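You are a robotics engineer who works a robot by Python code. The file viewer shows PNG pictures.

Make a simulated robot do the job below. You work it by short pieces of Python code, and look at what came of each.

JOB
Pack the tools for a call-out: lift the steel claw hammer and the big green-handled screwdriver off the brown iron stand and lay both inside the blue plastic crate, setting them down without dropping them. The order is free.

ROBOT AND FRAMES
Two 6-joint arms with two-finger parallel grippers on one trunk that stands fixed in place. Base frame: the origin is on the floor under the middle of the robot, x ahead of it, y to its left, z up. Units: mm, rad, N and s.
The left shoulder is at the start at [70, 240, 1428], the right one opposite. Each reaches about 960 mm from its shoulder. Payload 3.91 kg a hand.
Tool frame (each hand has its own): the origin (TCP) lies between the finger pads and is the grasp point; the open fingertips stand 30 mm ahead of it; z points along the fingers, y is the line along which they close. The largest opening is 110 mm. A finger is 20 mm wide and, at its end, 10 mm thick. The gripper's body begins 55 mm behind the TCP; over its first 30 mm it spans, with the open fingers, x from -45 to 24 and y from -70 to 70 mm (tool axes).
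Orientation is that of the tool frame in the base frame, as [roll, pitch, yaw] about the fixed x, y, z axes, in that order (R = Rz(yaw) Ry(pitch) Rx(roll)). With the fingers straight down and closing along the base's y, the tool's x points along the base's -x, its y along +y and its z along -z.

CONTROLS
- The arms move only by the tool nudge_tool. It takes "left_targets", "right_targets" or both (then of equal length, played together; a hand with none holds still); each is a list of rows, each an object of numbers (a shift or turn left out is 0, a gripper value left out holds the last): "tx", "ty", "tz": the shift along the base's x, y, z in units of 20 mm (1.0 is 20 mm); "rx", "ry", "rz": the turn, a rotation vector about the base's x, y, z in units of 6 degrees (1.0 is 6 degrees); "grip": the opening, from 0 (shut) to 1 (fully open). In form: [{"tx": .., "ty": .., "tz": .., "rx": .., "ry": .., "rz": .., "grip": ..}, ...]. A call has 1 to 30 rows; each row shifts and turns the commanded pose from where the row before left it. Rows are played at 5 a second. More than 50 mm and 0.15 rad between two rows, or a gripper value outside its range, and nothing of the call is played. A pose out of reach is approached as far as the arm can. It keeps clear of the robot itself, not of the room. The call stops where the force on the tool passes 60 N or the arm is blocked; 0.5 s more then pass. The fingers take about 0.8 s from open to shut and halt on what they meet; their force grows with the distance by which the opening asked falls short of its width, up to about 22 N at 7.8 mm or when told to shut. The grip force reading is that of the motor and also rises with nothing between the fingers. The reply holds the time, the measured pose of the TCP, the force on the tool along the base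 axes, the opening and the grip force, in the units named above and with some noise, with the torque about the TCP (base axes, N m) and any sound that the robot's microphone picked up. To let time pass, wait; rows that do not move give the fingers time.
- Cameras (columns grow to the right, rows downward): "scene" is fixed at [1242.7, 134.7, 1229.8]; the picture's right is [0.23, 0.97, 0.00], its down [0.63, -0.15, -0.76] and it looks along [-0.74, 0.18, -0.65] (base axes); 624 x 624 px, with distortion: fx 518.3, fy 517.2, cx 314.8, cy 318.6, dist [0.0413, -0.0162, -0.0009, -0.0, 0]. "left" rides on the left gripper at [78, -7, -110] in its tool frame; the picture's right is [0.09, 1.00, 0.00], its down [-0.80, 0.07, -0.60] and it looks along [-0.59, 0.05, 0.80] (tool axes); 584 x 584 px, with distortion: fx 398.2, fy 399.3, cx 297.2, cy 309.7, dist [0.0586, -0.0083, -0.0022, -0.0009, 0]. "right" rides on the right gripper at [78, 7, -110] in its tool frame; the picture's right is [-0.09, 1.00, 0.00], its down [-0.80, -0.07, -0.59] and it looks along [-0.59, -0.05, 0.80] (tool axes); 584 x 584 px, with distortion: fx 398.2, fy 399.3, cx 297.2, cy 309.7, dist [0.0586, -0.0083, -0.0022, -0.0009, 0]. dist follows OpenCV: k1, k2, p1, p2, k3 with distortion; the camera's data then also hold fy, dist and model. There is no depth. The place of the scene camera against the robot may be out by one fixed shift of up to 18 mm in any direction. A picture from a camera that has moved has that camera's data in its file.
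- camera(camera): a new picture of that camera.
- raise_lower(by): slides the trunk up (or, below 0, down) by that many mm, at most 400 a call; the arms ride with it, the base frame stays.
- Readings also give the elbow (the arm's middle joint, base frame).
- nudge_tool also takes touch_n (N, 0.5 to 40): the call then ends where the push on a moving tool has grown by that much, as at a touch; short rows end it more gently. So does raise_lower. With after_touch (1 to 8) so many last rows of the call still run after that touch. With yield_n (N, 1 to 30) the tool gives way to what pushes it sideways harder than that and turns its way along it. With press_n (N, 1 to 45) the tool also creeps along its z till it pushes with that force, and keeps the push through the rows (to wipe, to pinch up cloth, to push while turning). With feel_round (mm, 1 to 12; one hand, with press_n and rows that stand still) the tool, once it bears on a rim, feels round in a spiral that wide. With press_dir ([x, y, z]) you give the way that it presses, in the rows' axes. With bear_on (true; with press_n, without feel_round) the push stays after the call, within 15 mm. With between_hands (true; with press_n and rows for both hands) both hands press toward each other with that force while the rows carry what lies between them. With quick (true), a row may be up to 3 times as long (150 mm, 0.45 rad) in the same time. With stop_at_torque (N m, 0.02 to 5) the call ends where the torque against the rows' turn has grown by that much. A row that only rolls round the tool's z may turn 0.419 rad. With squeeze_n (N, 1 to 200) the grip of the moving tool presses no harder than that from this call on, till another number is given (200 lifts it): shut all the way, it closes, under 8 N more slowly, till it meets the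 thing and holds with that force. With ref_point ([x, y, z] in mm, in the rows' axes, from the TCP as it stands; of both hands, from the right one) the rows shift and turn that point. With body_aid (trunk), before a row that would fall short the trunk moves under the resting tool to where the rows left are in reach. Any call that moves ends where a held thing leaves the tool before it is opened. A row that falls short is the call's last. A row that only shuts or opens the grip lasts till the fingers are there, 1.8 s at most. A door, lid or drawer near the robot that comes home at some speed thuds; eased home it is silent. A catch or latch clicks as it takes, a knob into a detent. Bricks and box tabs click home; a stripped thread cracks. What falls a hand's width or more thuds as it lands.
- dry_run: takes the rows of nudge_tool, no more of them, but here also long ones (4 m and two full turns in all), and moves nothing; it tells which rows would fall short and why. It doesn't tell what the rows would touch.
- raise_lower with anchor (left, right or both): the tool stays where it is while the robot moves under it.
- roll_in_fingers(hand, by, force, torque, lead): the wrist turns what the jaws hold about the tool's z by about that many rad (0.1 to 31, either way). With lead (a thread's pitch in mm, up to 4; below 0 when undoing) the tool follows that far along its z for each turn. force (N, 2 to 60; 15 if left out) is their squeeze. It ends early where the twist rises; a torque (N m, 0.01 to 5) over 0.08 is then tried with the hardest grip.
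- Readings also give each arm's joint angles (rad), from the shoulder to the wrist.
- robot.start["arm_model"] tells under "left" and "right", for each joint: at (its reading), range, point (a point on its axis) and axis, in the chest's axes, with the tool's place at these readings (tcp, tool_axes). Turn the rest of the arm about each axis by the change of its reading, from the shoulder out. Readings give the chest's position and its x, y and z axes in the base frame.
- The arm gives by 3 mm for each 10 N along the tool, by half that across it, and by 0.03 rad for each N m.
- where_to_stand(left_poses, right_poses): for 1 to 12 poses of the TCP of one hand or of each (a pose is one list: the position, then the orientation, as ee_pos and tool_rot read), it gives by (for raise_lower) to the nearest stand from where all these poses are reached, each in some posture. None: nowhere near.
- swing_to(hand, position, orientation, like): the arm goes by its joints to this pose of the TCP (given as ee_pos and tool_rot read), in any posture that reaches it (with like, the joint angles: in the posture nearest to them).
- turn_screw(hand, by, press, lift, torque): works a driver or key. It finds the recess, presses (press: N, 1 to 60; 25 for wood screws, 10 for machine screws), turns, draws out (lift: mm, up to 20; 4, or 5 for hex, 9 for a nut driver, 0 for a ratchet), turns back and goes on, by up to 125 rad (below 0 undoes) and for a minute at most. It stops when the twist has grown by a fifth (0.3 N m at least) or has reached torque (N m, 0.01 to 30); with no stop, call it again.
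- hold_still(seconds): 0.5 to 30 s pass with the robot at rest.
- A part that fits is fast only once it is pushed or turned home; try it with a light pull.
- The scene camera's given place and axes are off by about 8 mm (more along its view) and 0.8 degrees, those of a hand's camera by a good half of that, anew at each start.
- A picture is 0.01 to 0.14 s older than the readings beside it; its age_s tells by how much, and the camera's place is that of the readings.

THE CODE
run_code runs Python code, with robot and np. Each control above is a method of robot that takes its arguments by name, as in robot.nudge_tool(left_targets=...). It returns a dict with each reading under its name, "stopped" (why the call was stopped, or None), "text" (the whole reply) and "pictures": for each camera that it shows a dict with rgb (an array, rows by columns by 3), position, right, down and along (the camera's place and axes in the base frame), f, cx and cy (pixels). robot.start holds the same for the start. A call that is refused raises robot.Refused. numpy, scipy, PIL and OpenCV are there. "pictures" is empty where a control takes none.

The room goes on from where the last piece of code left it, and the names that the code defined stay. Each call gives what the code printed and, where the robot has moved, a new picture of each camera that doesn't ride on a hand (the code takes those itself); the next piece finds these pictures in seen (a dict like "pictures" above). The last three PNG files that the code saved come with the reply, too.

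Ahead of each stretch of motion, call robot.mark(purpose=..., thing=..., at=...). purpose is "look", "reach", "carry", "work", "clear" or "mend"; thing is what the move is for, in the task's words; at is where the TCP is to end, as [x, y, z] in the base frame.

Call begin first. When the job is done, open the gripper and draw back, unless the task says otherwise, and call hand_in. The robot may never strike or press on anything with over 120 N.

Request:
begin()

```text
The code runs in /workdir/runs/start0.
time_s: 0.0
left_ee_pos: [328.0, 442.6, 863.9]
left_tool_rot: [-3.139, -0.002, -3.141]
left_wrist_force: [-0.4, 0.5, -0.2]
left_wrist_torque: [0.01, -0.04, -0.01]
left_gripper_width: 110.0
left_grasp_force: 0.2
left_joint angles: [-0.361, 0.667, 0.0, 1.859, 0.621, -1.438, 0.178]
left_elbow: [-24.9, 495.0, 1121.2]
right_ee_pos: [690.9, 67.8, 890.5]
right_tool_rot: [-3.14, -0.003, -3.141]
right_wrist_force: [0.3, 0.3, 0.1]
right_wrist_torque: [0.03, 0.0, -0.01]
right_gripper_width: 110.1
right_grasp_force: 0.0
right_joint angles: [0.977, -0.41, 0.0, 0.171, -0.241, -1.196, 0.436]
right_elbow: [395.2, -78.7, 1235.3]
trunk travel left (down, up): [-923.0, 17.0]
chest position: [2.9, 2.3, 1427.2]
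chest axes: [[1.0, 0.0, -0.0025], [0.0, 1.0, -0.0019], [0.0025, 0.0019, 1.0]]
at 0 s; pictures: scene
```

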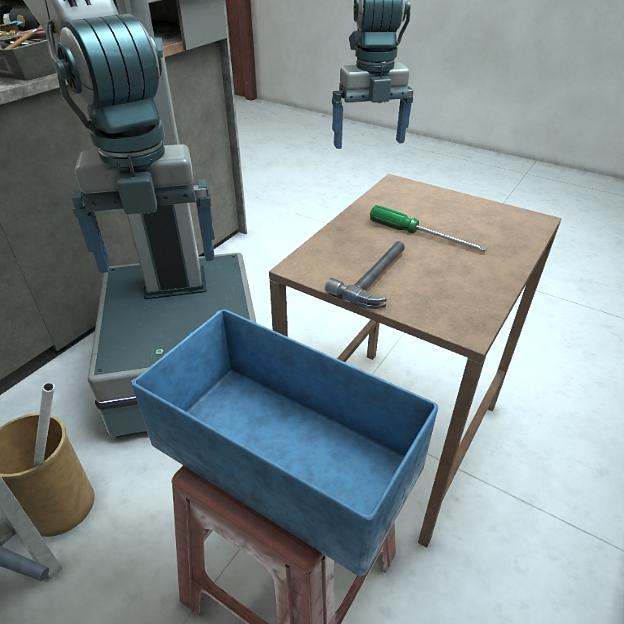

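```python
from PIL import Image
import cv2
print(robot.start.keys())
print(robot.start['arm_model'])
P={}
for c in ['scene','left','right']:
    r=robot.camera(camera=c)
    p=r['pictures'][c]; P[c]=p
    print(c,{k:v for k,v in p.items() if k!='rgb'})
    Image.fromarray(p['rgb']).resize((p['rgb'].shape[1]*2,p['rgb'].shape[0]*2),Image.LANCZOS).save(c+'0.png')
```

```text
dict_keys(['stopped', 'text', 'time_s', 'left_ee_pos', 'left_tool_rot', 'left_wrist_force', 'left_wrist_torque', 'left_gripper_width', 'left_grasp_force', 'left_joint angles', 'left_elbow', 'right_ee_pos', 'right_tool_rot', 'right_wrist_force', 'right_wrist_torque', 'right_gripper_width', 'right_grasp_force', 'right_joint angles', 'right_elbow', 'trunk travel left (down, up)', 'chest position', 'chest axes', 'pictures', 'arm_model'])
{'left': {'at': [-0.36216, 0.66654, 0.0, 1.85808, 0.62169, -1.43763, 0.17767], 'range': [[-1.15192, 2.96706], [-0.40143, 2.56563], [0.0, 0.0], [0.03491, 2.51327], [-2.86234, 2.86234], [-2.00713, 2.00713], [-3.00197, 3.00197]], 'point': [[66.4, 163.1, 1.2], [66.4, 237.3, 1.3], [32.4, 313.5, -89.0], [-28.2, 491.4, -306.9], [84.2, 483.1, -337.8], [323.1, 440.3, -369.5], [323.3, 440.4, -424.5]], 'axis': [[0.0, -1.0, -0.0019], [0.936, 0.0007, -0.3519], [0.0, 0.0, 0.0], [-0.2176, -0.7848, -0.5802], [-0.976, 0.175, 0.1294], [-0.1769, -0.9842, -0.0035], [-0.0039, -0.0028, 1.0]], 'slides': [False, False, False, False, False, False, False], 'tcp': [323.9, 440.8, -559.5], 'tool_axes': [[-1.0, 0.0001, -0.0039], [0.0001, 1.0, 0.0028], [0.0039, 0.0028, -1.0]]}, 'right': {'at': [0.97721, -0.40998, 0.0, 0.17052, -0.24155, -1.1959, 0.43563], 'range': [[-1.15192, 2.96706], [-0.40143, 2.56563], [0.0, 0.0], [0.03491, 2.51327], [-2.86234, 2.86234], [-2.00713, 2.00713], [-3.00197, 3.00197]], 'point':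 [[66.5, -168.5, 0.5], [66.5, -242.7, 0.4], [160.1, -193.6, -62.4], [389.8, -79.0, -192.3], [478.8, -32.3, -252.1], [685.6, 64.0, -340.7], [685.8, 64.2, -395.7]], 'axis': [[0.0, -1.0, -0.0019], [-0.5573, 0.0016, -0.8303], [0.0, 0.0, 0.0], [0.3309, -0.9167, -0.2239], [0.8451, 0.3934, -0.3621], [0.4217, -0.9067, -0.0009], [0.0036, 0.0027, -1.0]], 'slides': [False, False, False, False, False, False, False], 'tcp': [686.3, 64.6, -530.7], 'tool_axes': [[-1.0, 0.0002, -0.0036], [0.0002, 1.0, 0.0027], [0.0036, 0.0027, -1.0]]}}
scene {'position': array([1242.7,  134.7, 1229.8]), 'right': array([0.2342, 0.9722, 0.    ]), 'down': array([ 0.6311, -0.1521, -0.7607]), 'along': array([-0.7395,  0.1782, -0.6491]), 'f': 518.3, 'cx': 314.8, 'cy': 318.6, 'fy': 517.2, 'dist': array([ 0.0413, -0.0162, -0.0009, -0.    ,  0.    ]), 'model': 'radial', 'age_s': 0.097}
left {'position': array([249.2, 436. , 974.9]), 'right': array([-0.0877,  0.9961, -0.0014]), 'down': array([0.8016, 0.0714, 0.5936]), 'along': array([ 0.5915,  0.0509, -0.8048]), 'f': 398.2, 'cx': 297.2, 'cy': 309.7, 'fy': 399.3, 'dist': array([ 0.0586, -0.0083, -0.0022, -0.0009,  0.    ]), 'model': 'radial', 'age_s': 0.037}
right {'position': array([ 612.7,   75.6, 1001.7]), 'right': array([ 0.0879,  0.9961, -0.0013]), 'down': array([ 0.801 , -0.07  ,  0.5945]), 'along': array([ 0.5921, -0.0533, -0.8041]), 'f': 398.2, 'cx': 297.2, 'cy': 309.7, 'fy': 399.3, 'dist': array([ 0.0586, -0.0083, -0.0022, -0.0009,  0.    ]), 'model': 'radial', 'age_s': 0.022}
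at 0 s; pictures: scene0.png, left0.png, right0.png
```

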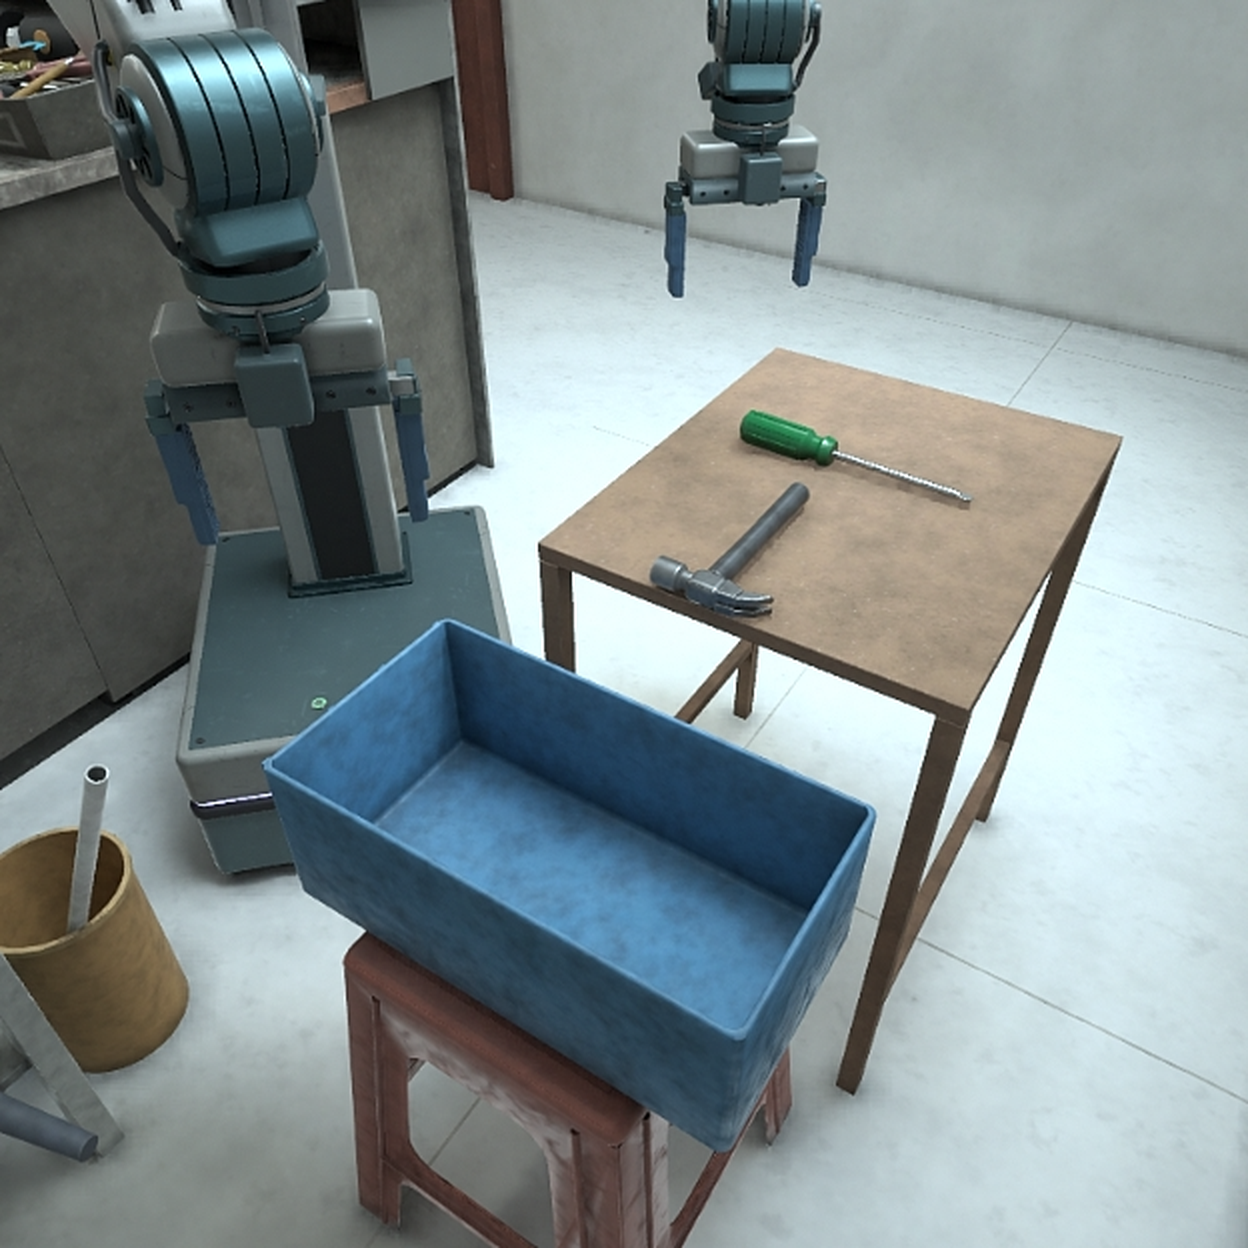

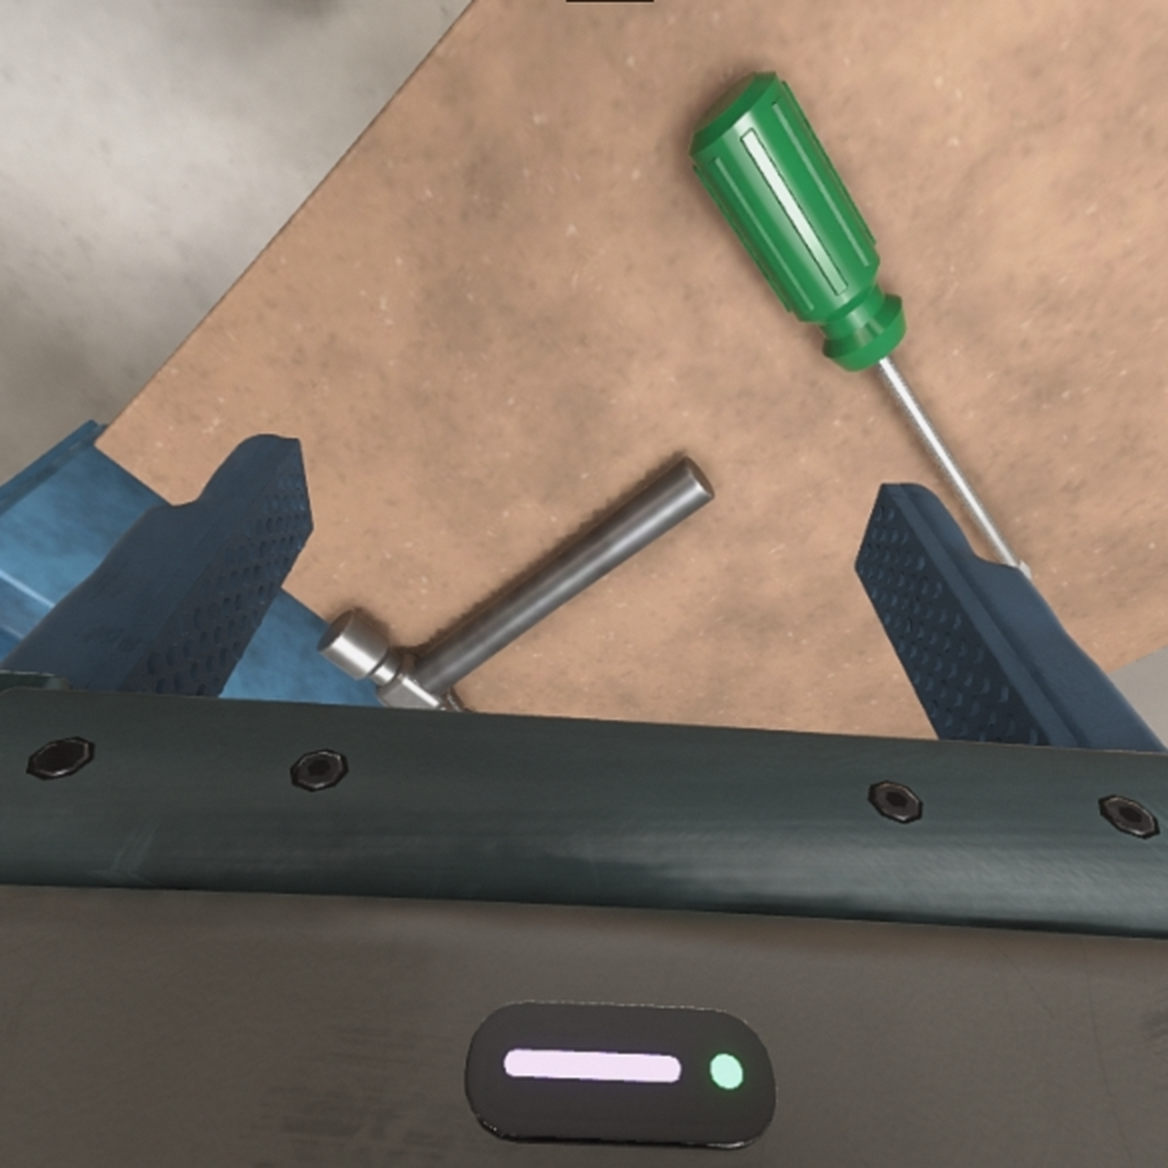

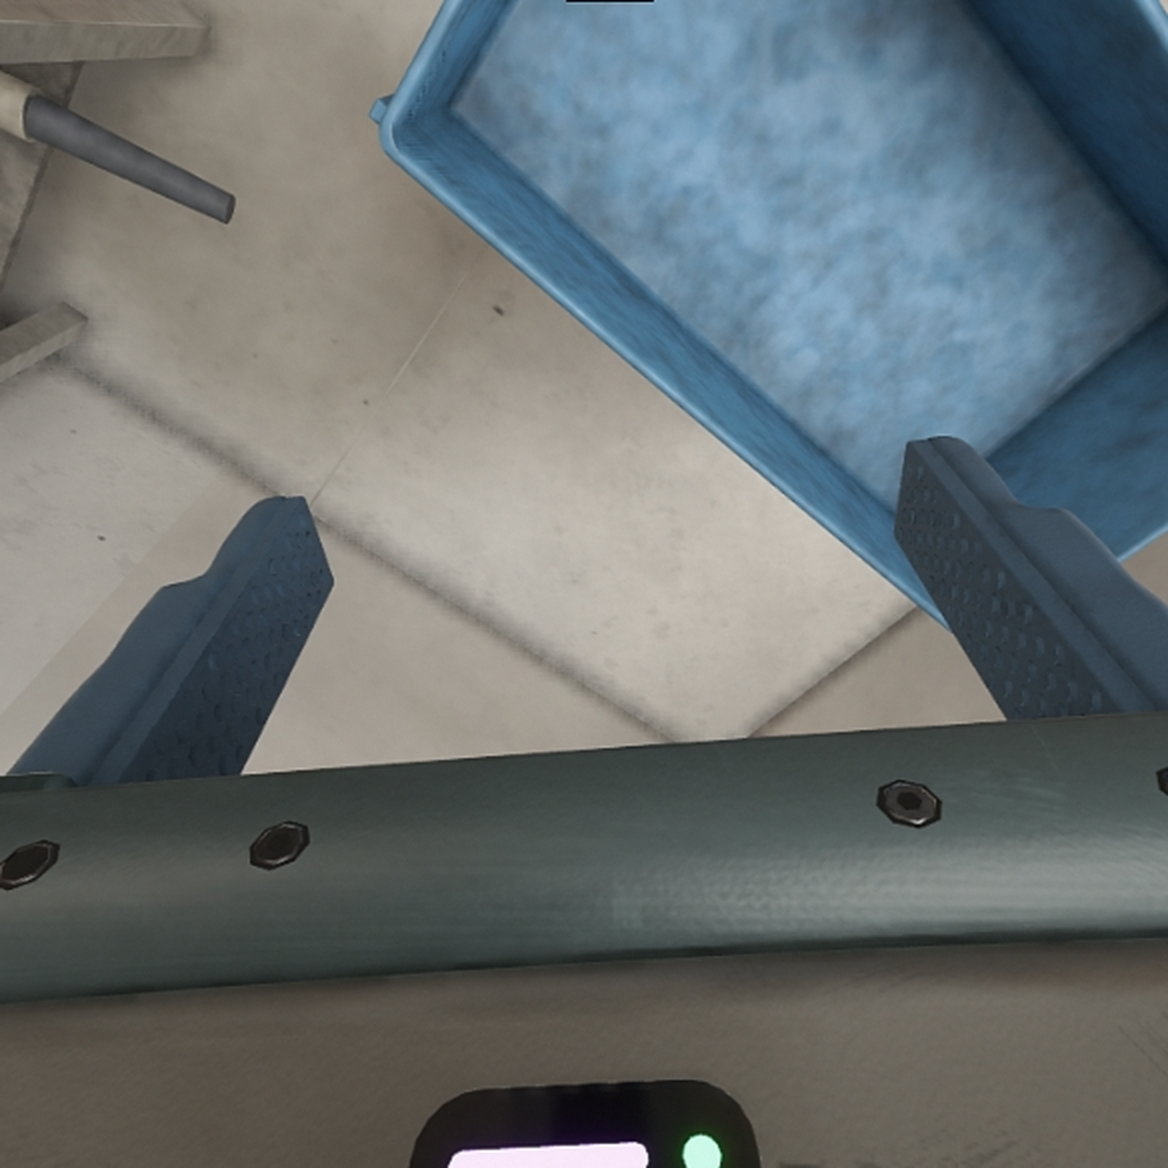

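```python
from scipy.spatial.transform import Rotation as Rot
np.set_printoptions(precision=1,suppress=True)
def K(p): return np.array([[p['f'],0,p['cx']],[0,p.get('fy',p['f']),p['cy']],[0,0,1.]])
def Rc(p): return np.array([p['right'],p['down'],p['along']]).T
def ray(p,u,v,s=1):
    u=(u+.5)/s-.5; v=(v+.5)/s-.5
    n=cv2.undistortPoints(np.array([[[u,v]]],float),K(p),np.array(p['dist'],float))[0,0]
    d=Rc(p)@np.array([n[0],n[1],1]); return np.array(p['position'],float),d/np.linalg.norm(d)
def proj(p,X,s=1):
    X=np.atleast_2d(np.array(X,float)); c=(X-p['position'])@Rc(p)
    uv=cv2.projectPoints(c,np.zeros(3),np.zeros(3),K(p),np.array(p['dist'],float))[0][:,0]
    return (uv+.5)*s-.5
def tri(*rs):
    A=np.zeros((3,3));b=np.zeros(3)
    for o,d in rs:
        M=np.eye(3)-np.outer(d,d);A+=M;b+=M@o
    X=np.linalg.solve(A,b)
    return X,[round(float(np.linalg.norm(np.cross(X-o,d))),1) for o,d in rs]
def onz(r,z):
    o,d=r; return o+d*(z-o[2])/d[2]
def crop(p,box,s,name):
    im=Image.fromarray(p['rgb']).crop(box); im=im.resize((im.width*s,im.height*s),Image.BICUBIC); im.save(name)
S,L,R=P['scene'],P['left'],P['right']
for n,a,b in [('table corner',(539,544),(96,445)),('ham end',(801,489),(700,477)),('sd neck',(836,454),(881,360)),('sd butt',(745,424),(732,110)),('ham face',(655,570),(336,630))]:
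    print(n,tri(ray(S,*a,2),ray(L,*b,2)))
for n,a,b in [('crate corner',(268,767),(385,145))]:
    print(n,tri(ray(S,*a,2),ray(R,*b,2)))
for h in ['left','right']:
    t=np.array(robot.start[h+'_ee_pos'])
    print(h,proj(S,[t+[0,-60,-30],t+[0,60,-30]],2))
crop(S,(300,180,510,330),6,'a.png')
crop(S,(120,295,450,590),4,'b.png')
```

```text
table corner (array([417.5, 238.4, 646.5]), [4.3, 4.3])
ham end (array([405.4, 505. , 657.2]), [10.1, 10.1])
sd neck (array([349.1, 567.4, 656.1]), [8.9, 8.9])
sd butt (array([272.3, 490.5, 663.4]), [8.5, 8.5])
ham face (array([501.1, 332.7, 657.7]), [4.2, 4.2])
crate corner (array([646.6,  -9.7, 632.7]), [1.0, 1.0])
left [[658.6 304. ]
 [779.8 291.8]]
right [[208.5 557.6]
 [411.6 531.4]]
at 0 s; pictures: a.png, b.png
```

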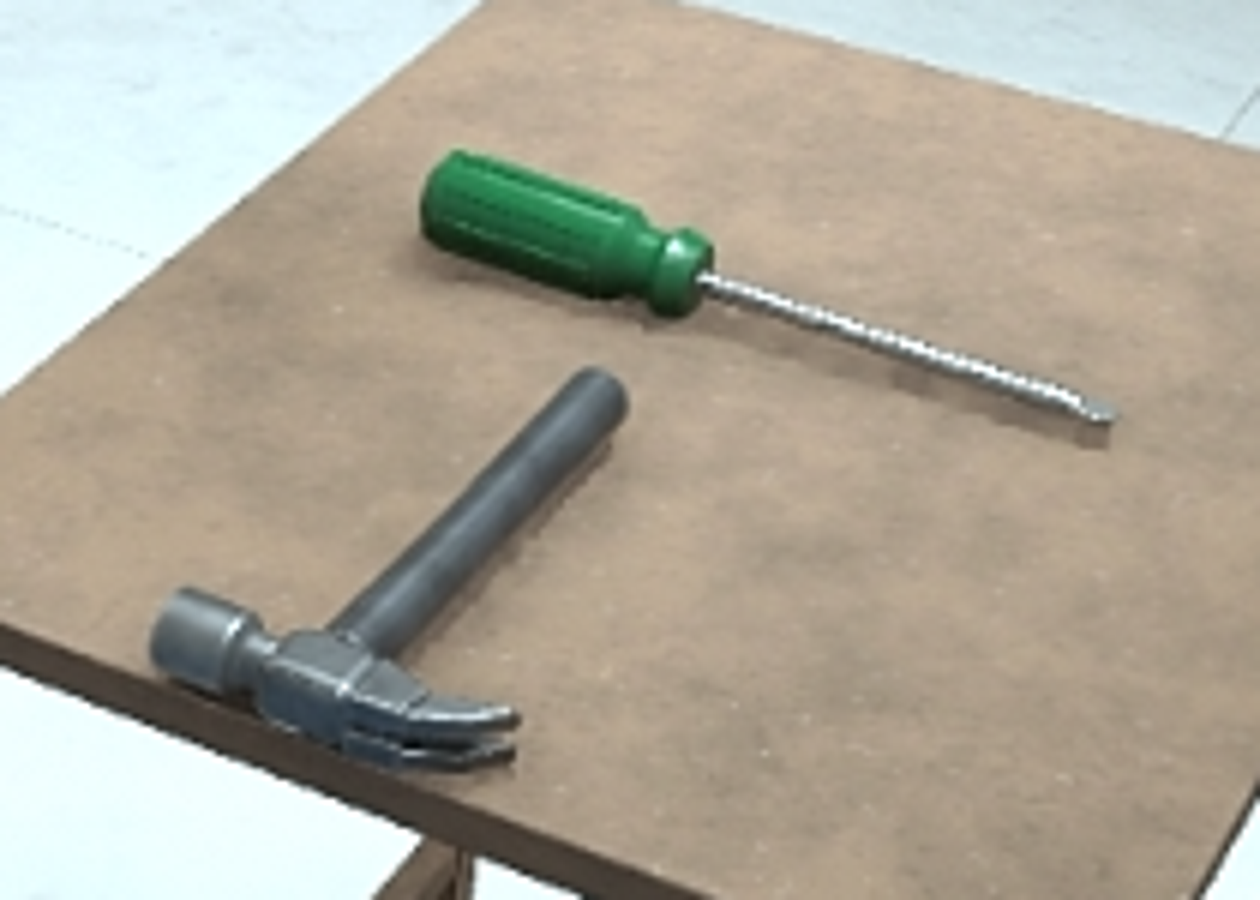

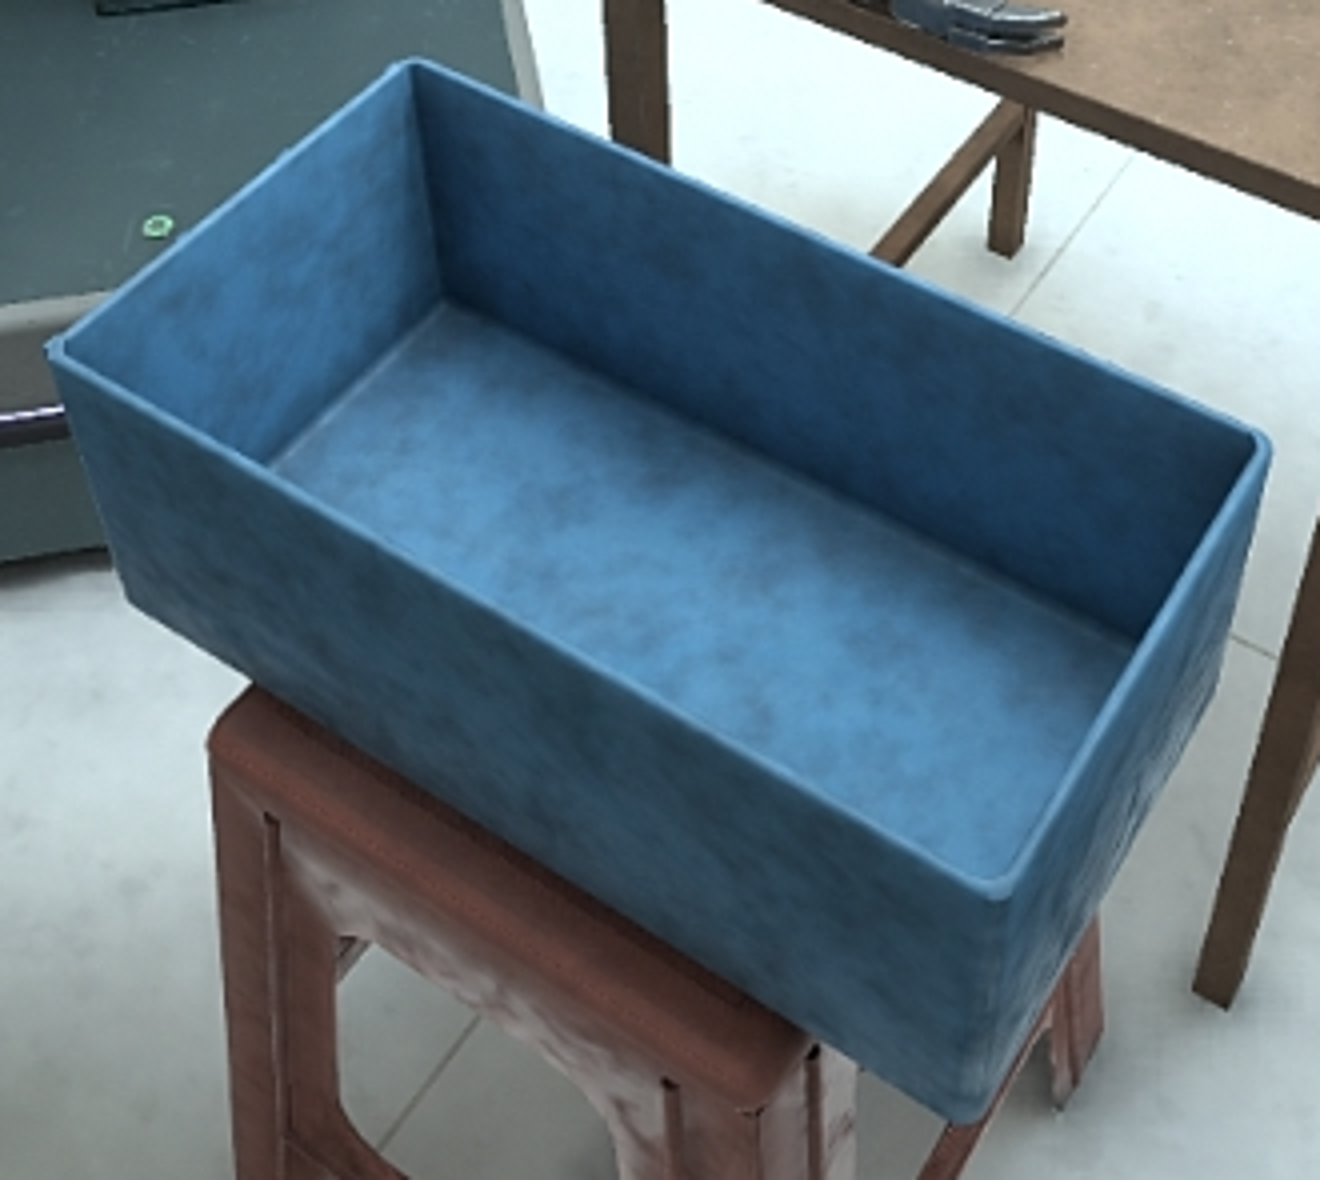

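```python
crop(S,(320,80,430,160),10,'a.png')
crop(S,(70,180,230,290),8,'b.png')
crop(L,(0,190,380,380),4,'c.png')
```

```text
at 0 s; pictures: a.png, b.png, c.png
```

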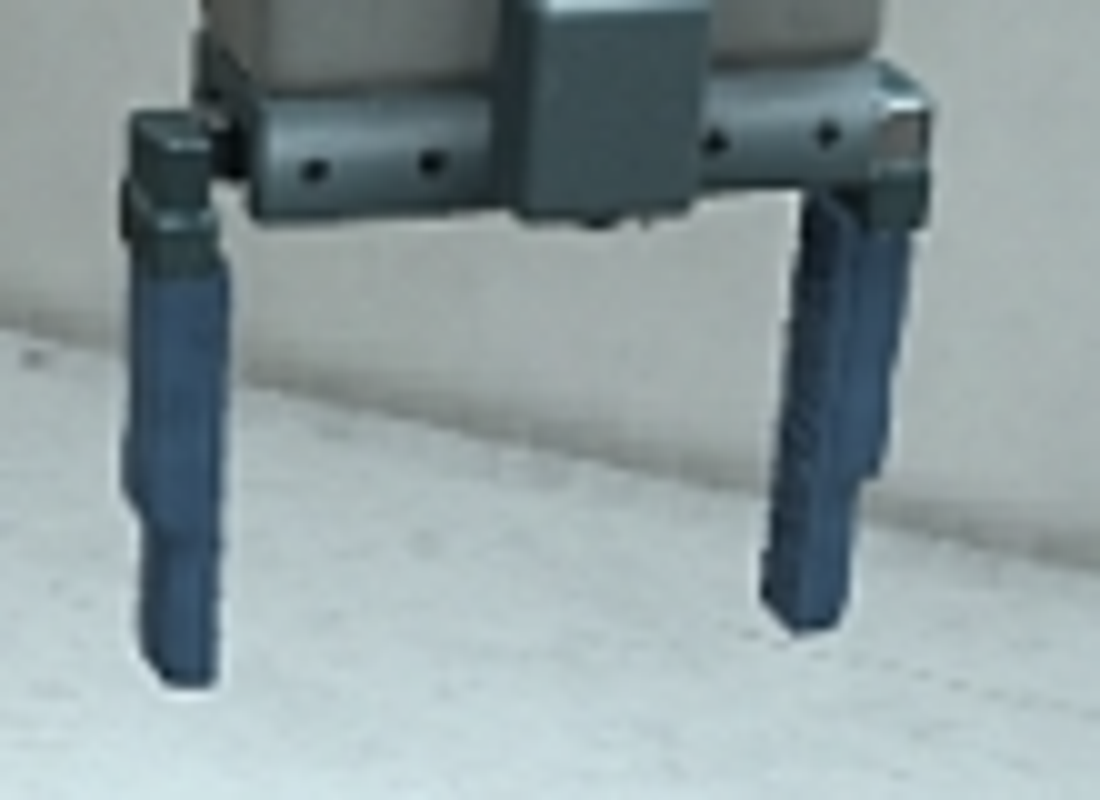

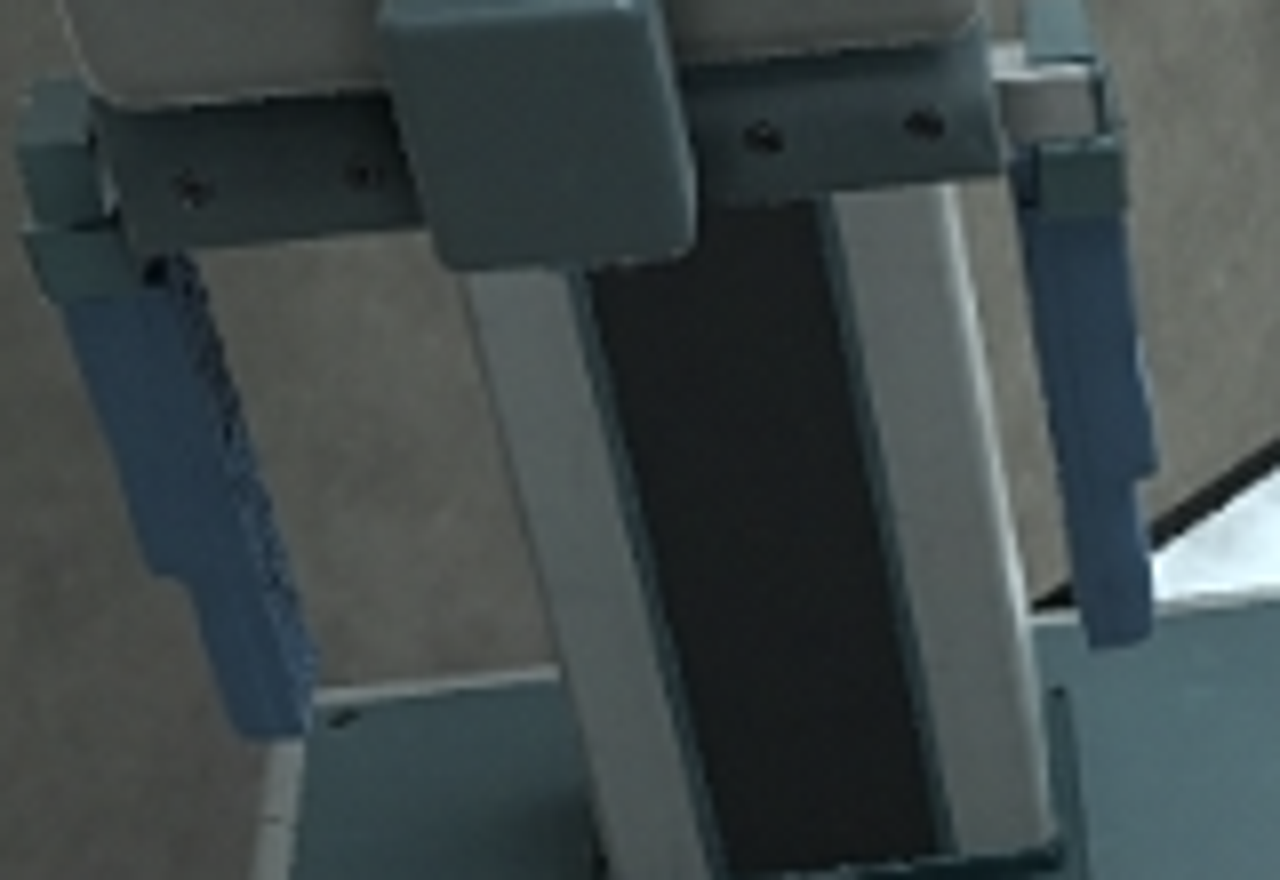

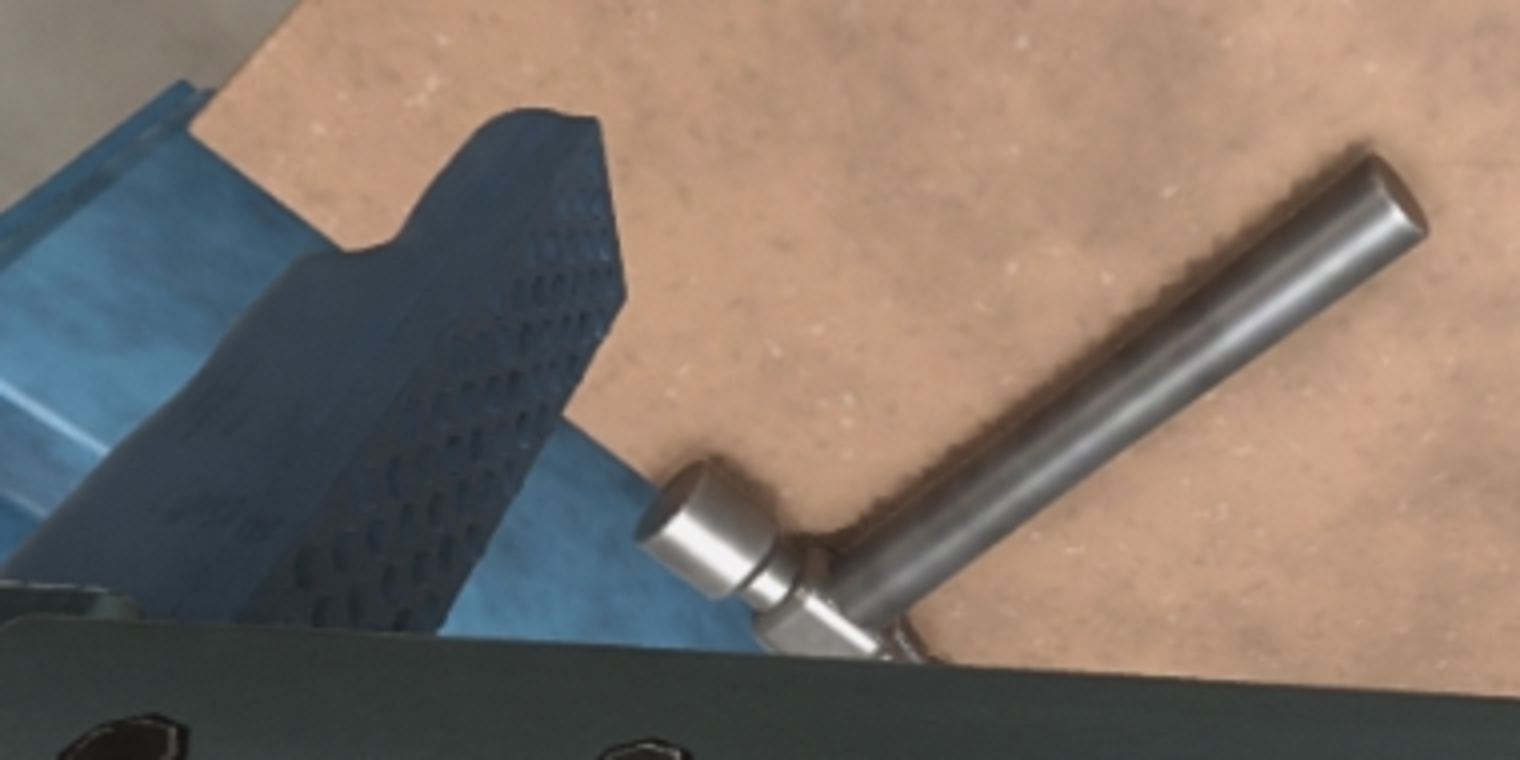

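```python
from scipy.optimize import least_squares
def c2(u,v,s,ox=0,oy=0): return np.array([(u+.5)/s-.5+ox,(v+.5)/s-.5+oy])
def adj(p,d):
    q=dict(p); M=Rc(p); 
    U,_,Vt=np.linalg.svd(M); M=U@Vt
    q['position']=np.array(p['position'])+M@d[:3]
    M=M@Rot.from_rotvec(np.radians(d[3:6])).as_matrix()
    q['right'],q['down'],q['along']=M.T; return q
def toolpt(r,h,x): return np.array(r[h+'_ee_pos'])+Rot.from_euler('xyz',r[h+'_tool_rot']).apply(x)
st=robot.start
def rect(c,z):
    cx,cy,a,l,w=c; u=np.array([np.cos(a),np.sin(a),0]); v=np.array([-np.sin(a),np.cos(a),0]); o=np.array([cx,cy,z])
    return np.array([o-u*l/2-v*w/2,o+u*l/2-v*w/2,o+u*l/2+v*w/2,o-u*l/2+v*w/2])
def dline(p,A,B,uv):
    o,d=ray(p,*uv); n=np.cross(A-o,B-o); n/=np.linalg.norm(n); return n@d*p['f']
pts=[('ham end',c2(602,392,6,300,180),c2(1399,192,4,0,190),[405,505,657]),
     ('sd neck',c2(700,279,6,300,180),c2(878,353,2),[349,567,656]),
     ('sd butt',c2(442,197,6,300,180),c2(733,108,2),[272,490,663]),
     ('ham face',c2(173,630,6,300,180),c2(668,502,4,0,190),[501,333,657])]
def unpack(x):
    return adj(S,x[0:6]),adj(L,x[6:12]),adj(R,x[12:18]),x[18],x[19:24],x[24],x[25:30],x[30],x[31:33],x[33],x[34:].reshape(-1,3)
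def res(x):
    s,l,r,w,tb,tz,cr,cz,fl,fz,X=unpack(x); e=[]
    e+=list(x[0:3]/12)+list(x[3:6]/.6)+list(x[6:9]/3)+list(x[9:12]/.35)+list(x[12:15]/3)+list(x[15:18]/.35)+[(w-9)/2]
    def add(p,X,uv,sg=.7): e.extend((proj(p,X)[0]-uv)/sg)
    add(s,toolpt(st,'left',[-w,-55,30]),c2(214,688,10,320,80));add(s,toolpt(st,'left',[-w,55,30]),c2(795,633,10,320,80))
    add(s,toolpt(st,'right',[-w,-55,30]),c2(303,740,8,70,180));add(s,toolpt(st,'right',[-w,55,30]),c2(1088,648,8,70,180))
    for p,h,uv in [(l,'left',[(299,439),(313,528),(882,484),(855,568)]),(r,'right',[(304,497),(334,581),(907,442),(895,531)])]:
        for q,t in zip(uv,[[w,-55,30],[-w,-55,30],[w,55,30],[-w,55,30]]): add(p,toolpt(st,h,t),c2(*q,2),2)
    T=rect(tb,tz)
    for X_,uv in zip(T,[(539,544),(969,712),(1123,437),(777,348)]): add(s,X_,c2(*uv,2))
    add(l,T[0],c2(188,129,4,0,190))
    e.append(dline(l,T[0],T[3],c2(473,0,2))/.7); e.append(dline(l,T[0],T[1],c2(655,484,4,0,190))/.7)
    C=rect(cr,cz)  # rim centre line
    for (i,j),uvs in {(0,1):[(100,374),(950,872)],(1,2):[(1022,862),(1252,470)],(2,3):[(1220,418),(450,76)],(3,0):[(380,80),(90,322)]}.items():
        for uv in uvs: e.append(dline(s,C[i],C[j],c2(*uv,4,120,295))/.7)
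    for (i,j),uvs in {(0,1):[(420,176),(900,585)],(3,0):[(400,102),(448,10)],(2,3):[(1150,15)],(1,2):[(1145,543)]}.items():
        for uv in uvs: e.append(dline(r,C[i],C[j],c2(*uv,2))/1.5)
    F=rect([cr[0],cr[1],cr[2],fl[0],fl[1]],fz)
    add(s,F[3],c2(445,300,4,120,295),1)
    e.append(dline(s,F[3],F[0],c2(275,463,4,120,295)));e.append(dline(s,F[3],F[2],c2(1130,642,4,120,295)))
    add(r,F[0],c2(452,108,2),1.5)
    e.append(dline(r,F[0],F[1],c2(880,500,2))/1.5);e.append(dline(r,F[2],F[1],c2(1000,447,2))/1.5);e.append(dline(r,F[2],F[1],c2(1160,315,2))/1.5);e.append(dline(r,F[2],F[3],c2(1160,265,2))/2)
    for (n,a,b,_),Y in zip(pts,X): add(s,Y,a,1); add(l,Y,b,1.5)
    return np.array(e)
x0=np.r_[np.zeros(18),9,[400,600,.8,420,550],646,[720,220,.8,420,220],630,[400,200],470,np.array([p[3] for p in pts]).ravel()]
sol=least_squares(res,x0,x_scale='jac'); x=sol.x
np.set_printoptions(precision=2,suppress=True)
print(sol.cost,sol.fun)
print(x[:18].reshape(3,6))
s,l,r,w,tb,tz,cr,cz,fl,fz,X=unpack(x)
print(w,tb,tz,cr,cz,fl,fz);print(X);print(rect(tb,tz));print(rect(cr,cz))
print(np.sqrt(np.diag(np.linalg.inv(sol.jac.T@sol.jac))))
```

```text
18.90926545268153 [ 0.09  0.78  1.53  0.38 -1.08 -1.64  0.09  0.56  1.13 -0.19 -0.1   0.37
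 -0.84 -0.2   2.59  0.44 -0.1   1.04  0.17  0.76 -0.97 -0.67  0.11  1.28
 -0.24 -0.83  0.99  0.08  0.07 -0.05 -0.02  0.02  0.28 -0.16 -0.19  0.35
 -0.32  0.23 -0.39 -0.33  0.12 -0.82  0.59 -0.94  0.39  0.27 -0.6  -0.04
 -0.05  0.16  0.23 -0.28  0.01 -0.47  0.41 -1.55  1.14  0.29 -0.51  0.68
 -0.06  0.92 -1.35  0.24 -0.35  0.23  0.69 -0.49 -0.45  0.47 -0.42 -0.64
 -0.24 -0.05 -0.25  0.05 -0.58 -0.37  0.07 -0.68  0.14  0.43  0.19  0.65
 -0.22 -0.35 -0.18  0.36 -0.03 -0.15 -0.06  0.13  0.02 -0.1  -0.03]
[[ 1.04  9.37 18.34  0.23 -0.65 -0.98]
 [ 0.27  1.67  3.38 -0.07 -0.03  0.13]
 [-2.53 -0.61  7.77  0.15 -0.04  0.36]]
9.346572395720074 [388.82 559.69   0.79 420.67 513.61] 638.5395193017847 [717.92 204.12   0.78 408.29 209.71] 623.9348306572571 [395.59 199.72] 478.5228604842268
[[406.06 496.13 653.69]
 [346.95 555.53 656.53]
 [273.44 483.79 656.98]
 [505.82 326.82 653.82]]
[[422.87 229.49 638.54]
 [719.26 528.02 638.54]
 [354.77 889.89 638.54]
 [ 58.38 591.36 638.54]]
[[647.53 -14.32 623.93]
 [936.47 274.15 623.93]
 [788.31 422.56 623.93]
 [499.37 134.09 623.93]]
[3.17 1.94 3.2  0.15 0.19 0.13 0.83 0.94 0.97 0.31 0.22 0.21 0.74 0.89
 0.92 0.3  0.21 0.2  0.3  2.01 1.71 0.   1.71 3.52 1.41 1.64 1.07 0.
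 2.63 1.67 2.5  4.12 3.29 4.56 1.71 1.41 2.23 1.5  1.58 2.43 1.32 1.29
 2.75 2.13 1.42 2.  ]
at 0 s; pictures: none, as the robot has not moved
```

```python
Sx,Lx,Rx=x[0:6].copy(),x[6:12].copy(),x[12:18].copy()
s0,l0,r0=s,l,r
np.set_printoptions(precision=1,suppress=True)
def sa(u,v,z): return onz(ray(s0,*c2(u,v,6,300,180)),z)
print('head top centre',sa(322,665,667),'handle root',sa(355,648,654),'claw tips',sa(520,716,662),sa(514,752,646),'sd tip',sa(1115,417,655))
def la(u,v,z): return onz(ray(l0,*c2(u,v,4,0,190)),z)
print('handle edges',la(1368,153,654),la(1428,232,654),la(835,560,654),la(893,615,654))
print('face',la(700,460,654),la(637,540,654),la(778,525,654),la(715,598,654))
print('sd',[onz(ray(l0,*c2(*q,2)),657) for q in [(694,163),(786,81),(790,311),(876,243),(1020,567)]])
print('stool',[onz(ray(s0,*c2(*q,2)),470) for q in [(346,958),(628,1135)]])
print('bench',[onz(ray(s0,*c2(*q,2)),0) for q in [(0,785),(492,466)]],'bucket',onz(ray(s0,*c2(120,1030,2)),0),'other',onz(ray(s0,*c2(110,1150,2)),0))
print('barrow handle',tri(ray(s0,*c2(90,1146,2)),ray(r0,*c2(230,208,2))))
print('base',[onz(ray(s0,*c2(*q,2)),0) for q in [(225,875)]], 'legs',[onz(ray(s0,*c2(*q,2)),0) for q in [(853,1094),(988,822),(748,718)]])
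AM=robot.start['arm_model']
CH=np.array(st['chest position']);CA=np.array(st['chest axes']).T
def fk(h,q,dz=0):
    m=AM[h];Rm=np.eye(3);t=np.zeros(3);ps=[]
    for i in range(7):
        p=np.array(m['point'][i]);a=np.array(m['axis'][i]);ps.append(Rm@p+t)
        if np.linalg.norm(a)<.5: continue
        Ri=Rot.from_rotvec(a/np.linalg.norm(a)*(q[i]-m['at'][i])).as_matrix()
        t=t+Rm@(p-Ri@p);Rm=Rm@Ri
    o=CH+[0,0,dz]
    return CA@(Rm@np.array(m['tcp'])+t)+o,CA@Rm@np.array(m['tool_axes']).T,np.array(ps)@CA.T+o
def down(yaw): return Rot.from_euler('z',yaw,degrees=True).as_matrix()@np.diag([-1.,1,-1])
def ik(h,pos,M,dz,q0=None):
    m=AM[h];idx=[0,1,3,4,5,6];rg=np.array(m['range'])[idx]
    q0=np.clip(np.array(m['at'] if q0 is None else q0)[idx],rg[:,0]+.01,rg[:,1]-.01)
    def full(z): q=np.zeros(7);q[idx]=z;return q
    def f(z):
        p,Rm,_=fk(h,full(z),dz);return np.r_[p-pos,300*Rot.from_matrix(Rm@M.T).as_rotvec()]
    so=least_squares(f,q0,bounds=(rg[:,0],rg[:,1]));q=full(so.x)
    return q,np.linalg.norm(so.fun),fk(h,q,dz)[2][3]
for dz in [0,-200,-340,-400]:
    print(dz)
    for h,n,p,yw in [('left','start',[328,443,864],0),('left','ham',[505,395,672],-45),('left','hamup',[505,395,780],-45),('left','sd',[312,521,672],44),('left','sdup',[312,521,760],44),('left','hplace',[750,257,512],35),('left','splace',[680,137,512],35),('right','start',[691,68,890],0),('right','aside',[560,-220,890],0)]:
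        q,e,el=ik(h,np.array(p,float),down(yw),dz);print('  ',h,n,np.round(q,2).tolist(),round(e,1),el)
```

```text
head top centre [548.5 360.3 667. ] handle root [526.  377.5 654. ] claw tips [577.3 411.2 662. ] [574.  412.1 646. ] sd tip [457.8 655.7 655. ]
handle edges [397.2 487.3 654. ] [414.8 503.5 654. ] [521.  367.5 654. ] [538.6 381.8 654. ]
face [491.9 336.2 654. ] [518.7 318.  654. ] [510.7 353.7 654. ] [536.6 335.8 654. ]
sd [array([289.6, 473.7, 657. ]), array([265.2, 499.6, 657. ]), array([334.1, 517.9, 657. ]), array([309. , 543.1, 657. ]), array([438.4, 650.4, 657. ])]
stool [array([724.6,  20.2, 470. ]), array([910.2, 212. , 470. ])]
bench [array([ -19.3, -561.6,    0. ]), array([-806.6,  277.6,    0. ])] bucket [ 442.6 -325.2    0. ] other [ 592.6 -313.6    0. ]
barrow handle (array([ 716. , -239.1,  246.7]), [0.4, 0.4])
base [array([ 228.3, -218.5,    0. ])] legs [array([713.4, 529.7,   0. ]), array([367.6, 881.9,   0. ]), array([ 82.3, 598.5,   0. ])]
0
   left start [-0.35, 0.66, 0.0, 1.85, 0.62, -1.44, 0.17] 0.0 [ -23.6  491.3 1117.2]
   left ham [0.3, 0.23, 0.0, 0.75, 0.25, -1.07, -0.97] 0.0 [ 204.9  332.5 1051.7]
   left hamup [0.17, 0.29, 0.0, 1.24, 0.29, -1.42, -0.88] 0.0 [ 154.2  356.3 1043.6]
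   left sd [-0.17, 0.5, 0.0, 1.1, 0.59, -1.0, 0.51] 0.0 [  29.7  435.3 1069.2]
   left sdup [-0.3, 0.63, 0.0, 1.44, 0.66, -1.17, 0.69] 0.0 [ -10.4  482.2 1106.5]
   left hplace [0.67, 0.02, 0.0, 0.1, 0.02, -0.57, 0.59] 210.4 [ 340.2  246.5 1119.6]
   left splace [0.62, -0.1, 0.0, 0.1, -0.12, -0.56, 0.76] 172.4 [ 323.3  196.9 1108.3]
   right start [1.02, -0.4, 0.0, 0.07, -0.22, -1.13, 0.44] 6.6 [ 401.8  -80.3 1248. ]
   right aside [0.28, -0.04, 0.0, 1.46, -0.04, -1.74, 0.0] 0.0 [ 201.7 -222.7 1039.8]
-200
   left start [-0.59, 1.57, 0.0, 2.24, 1.18, -1.12, 0.76] 2.7 [  86.   649.6 1216.8]
   left ham [0.15, 0.35, 0.0, 1.51, 0.35, -1.66, -0.81] 0.0 [145.  380.4 849.8]
   left hamup [0.19, 0.43, 0.0, 1.74, 0.45, -1.91, -0.71] 0.0 [160.1 411.7 866.4]
   left sd [-0.45, 0.9, 0.0, 1.76, 0.84, -1.25, 0.93] 0.0 [-23.3 559.9 988.4]
   left sdup [-0.64, 1.3, 0.0, 1.96, 1.07, -1.08, 1.2] 0.0 [  20.1  634.8 1128.4]
   left hplace [0.85, 0.02, 0.0, 0.1, 0.02, -0.84, 0.59] 80.7 [390.  247.8 971.7]
   left splace [0.8, -0.13, 0.0, 0.1, -0.11, -0.86, 0.77] 37.5 [375.7 188.1 959.6]
   right start [0.95, -0.4, 0.0, 0.77, -0.15, -1.8, 0.3] 48.6 [ 388.2  -80.3 1024.9]
   right aside [1.27, -0.04, 0.0, 0.03, -0.01, -1.7, 0.04] 218.4 [ 466.9 -224.1 1127.2]
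-340
   left start [-0.13, 1.57, 0.0, 2.34, 1.49, -1.54, 0.77] 36.5 [  89.2  649.6 1085.4]
   left ham [0.22, 0.46, 0.0, 1.79, 0.49, -1.98, -0.68] 0.0 [169.2 420.8 733.4]
   left hamup [0.26, 0.67, 0.0, 1.95, 0.81, -2.01, -0.5] 40.4 [170.1 493.7 781.7]
   left sd [-0.74, 1.57, 0.0, 2.02, 1.2, -0.95, 1.35] 21.0 [  84.2  649.6 1074.4]
   left sdup [-0.49, 1.57, 0.0, 2.09, 1.32, -1.26, 1.34] 61.5 [  87.   649.6 1078.5]
   left hplace [1.0, 0.02, 0.0, 0.1, 0.01, -1.09, 0.59] 10.2 [425.9 248.7 884.8]
   left splace [0.65, -0.15, 0.0, 0.76, -0.12, -1.42, 0.72] 0.0 [329.7 178.1 776.6]
   right start [1.15, -0.4, 0.0, 0.8, -0.08, -2.01, 0.34] 59.6 [421.9 -80.3 951.8]
   right aside [1.51, -0.04, 0.0, 0.03, -0.0, -1.95, 0.04] 237.6 [ 479.4 -223.4 1084.4]
-400
   left start [0.1, 1.57, 0.0, 2.34, 1.64, -1.7, 0.77] 37.1 [  89.3  649.6 1029.9]
   left ham [0.24, 0.56, 0.0, 1.88, 0.65, -2.01, -0.59] 22.8 [170.9 457.1 694.9]
   left hamup [0.3, 0.81, 0.0, 2.03, 1.02, -2.01, -0.38] 57.3 [171.5 536.7 763.7]
   left sd [-0.58, 1.57, 0.0, 2.07, 1.27, -1.16, 1.34] 50.5 [  86.2  649.6 1017. ]
   left sdup [-0.29, 1.57, 0.0, 2.13, 1.42, -1.46, 1.35] 78.8 [  88.6  649.6 1022.2]
   left hplace [0.88, 0.02, 0.0, 0.52, 0.02, -1.4, 0.59] 0.0 [398.9 249.3 783.3]
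   left splace [0.62, -0.16, 0.0, 0.97, -0.13, -1.6, 0.7] 0.0 [321.4 172.7 710.9]
   right start [1.32, -0.4, 0.0, 0.63, -0.02, -2.01, 0.38] 64.0 [440.1 -80.3 954.7]
   right aside [1.61, -0.04, 0.0, 0.03, 0.0, -2.01, 0.04] 237.3 [ 477.7 -223.5 1065.7]
at 0 s; pictures: none, as the robot has not moved
```

```python
o,d=ray(s0,*c2(97,772,2))
print('pipe top',[o+d*(xx-o[0])/d[0] for xx in (360,440,520)])
print('bucket rim',[onz(ray(s0,*c2(50,888,2)),z) for z in (200,250,300)])
print('leg',[onz(ray(s0,*c2(0,985,2)),z) for z in (200,300,400)])
cu=np.array([np.cos(cr[2]),np.sin(cr[2]),0]);cv=np.array([-np.sin(cr[2]),np.cos(cr[2]),0]);cc=np.array([cr[0],cr[1],0])
def cpt(u,v,z): return cc+u*cu+v*cv+[0,0,z]
print(np.degrees(cr[2]),cpt(60,20,512),cpt(-65,-18,512))
for h,n,p,yw,dz in [('left','over ham',[517,387,864],-44,0),('left','ham',[517,387,672],-44,-160),('left','over',cpt(60,20,750),30,-160),('left','hplace',cpt(60,20,510),30,-385),('left','sd',[313,522,735],43,-160),('left','sd',[313,522,672],43,-160),('left','over',cpt(-65,-18,725),30,-160),('left','splace',cpt(-65,-18,510),30,-360),('right','park',[520,-170,930],0,0),('right','park',[500,-170,960],0,0)]:
    q,e,el=ik(h,np.array(p,float),down(yw),dz,[0.3,0,0,1.3,0,-1.5,0]);print('  ',h,n,np.round(q,2).tolist(),round(e,1),el)
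def rows_from(ps,yaws,grips=None):
    ps=np.array(ps,float);out=[]
    for i in range(1,len(ps)):
        d=(ps[i]-ps[i-1])/20;row=dict(tx=float(d[0]),ty=float(d[1]),tz=float(d[2]),rz=float((yaws[i]-yaws[i-1])/6))
        if grips is not None: row['grip']=float(grips[i])
        out.append(row)
    return out
def ease(n): t=np.linspace(0,1,n+1);return (1-np.cos(np.pi*t))/2
e=ease(12)
a=np.array(st['left_ee_pos']);b=np.array([517,387,864.])
LT=rows_from(a+e[:,None]*(b-a),e*-44.3,np.full(13,.55))
a=np.array(st['right_ee_pos']);b=np.array([510,-170,945.])
RT=rows_from(a+e[:,None]*(b-a),e*0)
print(robot.dry_run(left_targets=LT,right_targets=RT)['text'])
```

```text
pipe top [array([ 360. , -255.4,  364.1]), array([ 440. , -219.5,  441.5]), array([ 520. , -183.6,  518.9])]
bucket rim [array([ 370.1, -353.6,  200. ]), array([ 412.9, -329.3,  250. ]), array([ 455.7, -305. ,  300. ])]
leg [array([ 491.4, -379.5,  200. ]), array([ 565. , -328.4,  300. ]), array([ 638.6, -277.2,  400. ])]
44.95296675635669 [746.2 260.7 512. ] [684.6 145.5 512. ]
   left over ham [0.18, 0.32, 0.0, 1.46, 0.31, -1.64, -0.8] 0.0 [ 157.   368.3 1048.1]
   left ham [0.18, 0.3, 0.0, 1.37, 0.29, -1.56, -0.83] 0.0 [158.2 360.4 885.8]
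   left over [0.86, 0.03, 0.0, 0.55, 0.02, -1.41, 0.5] 0.0 [ 394.2  251.4 1017.3]
   left hplace [0.89, 0.03, 0.0, 0.46, 0.02, -1.35, 0.5] 0.0 [400.  251.2 799.9]
   left sd [-0.48, 0.97, 0.0, 1.82, 0.89, -1.24, 0.96] 0.0 [ -19.   578.4 1053.6]
   left sd [-0.39, 0.79, 0.0, 1.66, 0.76, -1.24, 0.81] 0.0 [-22.9 529.8 992.6]
   left over [0.64, -0.14, 0.0, 0.87, -0.12, -1.52, 0.62] 0.0 [328.1 180.9 954.7]
   left splace [0.65, -0.14, 0.0, 0.81, -0.11, -1.47, 0.62] 0.0 [330.5 182.1 756.4]
   right park [0.2, -0.18, 0.0, 1.66, -0.18, -1.86, -0.02] 0.0 [ 169.3 -167.9 1036.4]
   right park [0.17, -0.2, 0.0, 1.78, -0.21, -1.95, -0.04] 0.0 [ 158.3 -159.1 1035.5]
right hand would fall short: row 2, 3, 4, 5, 6, 7, 8, 9, 10, 11, 12 (row 2: the arm would meet the robot's body; short by 16.0 mm and 0.0 rad; another posture of the arm reaches the last pose; with body_aid the robot looks for a place from which the rows are in reach)
at 0 s; pictures: scene
```

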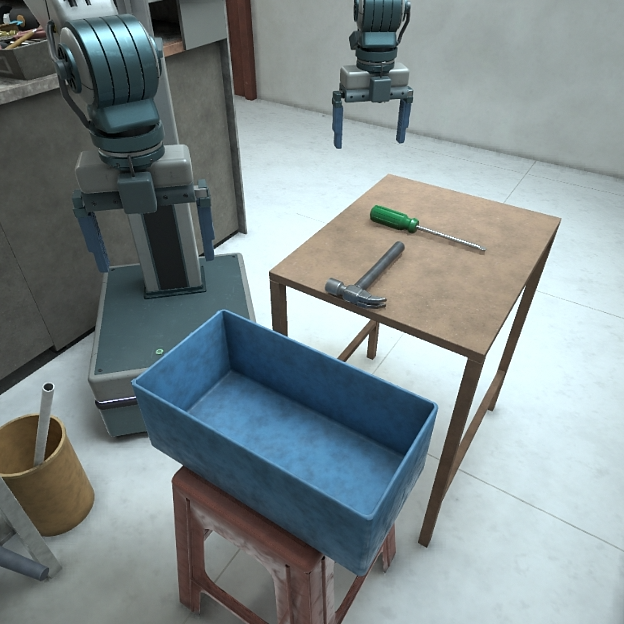

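```python
def bez(ctrl,e):
    from math import comb
    ctrl=np.array(ctrl,float);n=len(ctrl)-1
    return sum(comb(n,i)*((1-e)**(n-i)*e**i)[:,None]*ctrl[i] for i in range(n+1))
a=np.array(st['right_ee_pos'])
for mid,b in [([700,-50,895],[580,-150,935]),([720,-50,895],[600,-150,935]),([720,-70,895],[600,-170,935])]:
    RT=rows_from(bez([a,mid,b],e),e*0)
    print(mid,b,robot.dry_run(left_targets=LT,right_targets=RT)['text'])
```

```text
[700, -50, 895] [580, -150, 935] right hand would fall short: row 5, 6, 7, 8, 9, 10, 11, 12 (row 5: the arm would meet the robot's body; short by 10.0 mm and 0.0 rad; another posture of the arm reaches the last pose; with body_aid the robot looks for a place from which the rows are in reach)
[720, -50, 895] [600, -150, 935] every row is in reach
[720, -70, 895] [600, -170, 935] every row is in reach
at 0 s; pictures: scene
```

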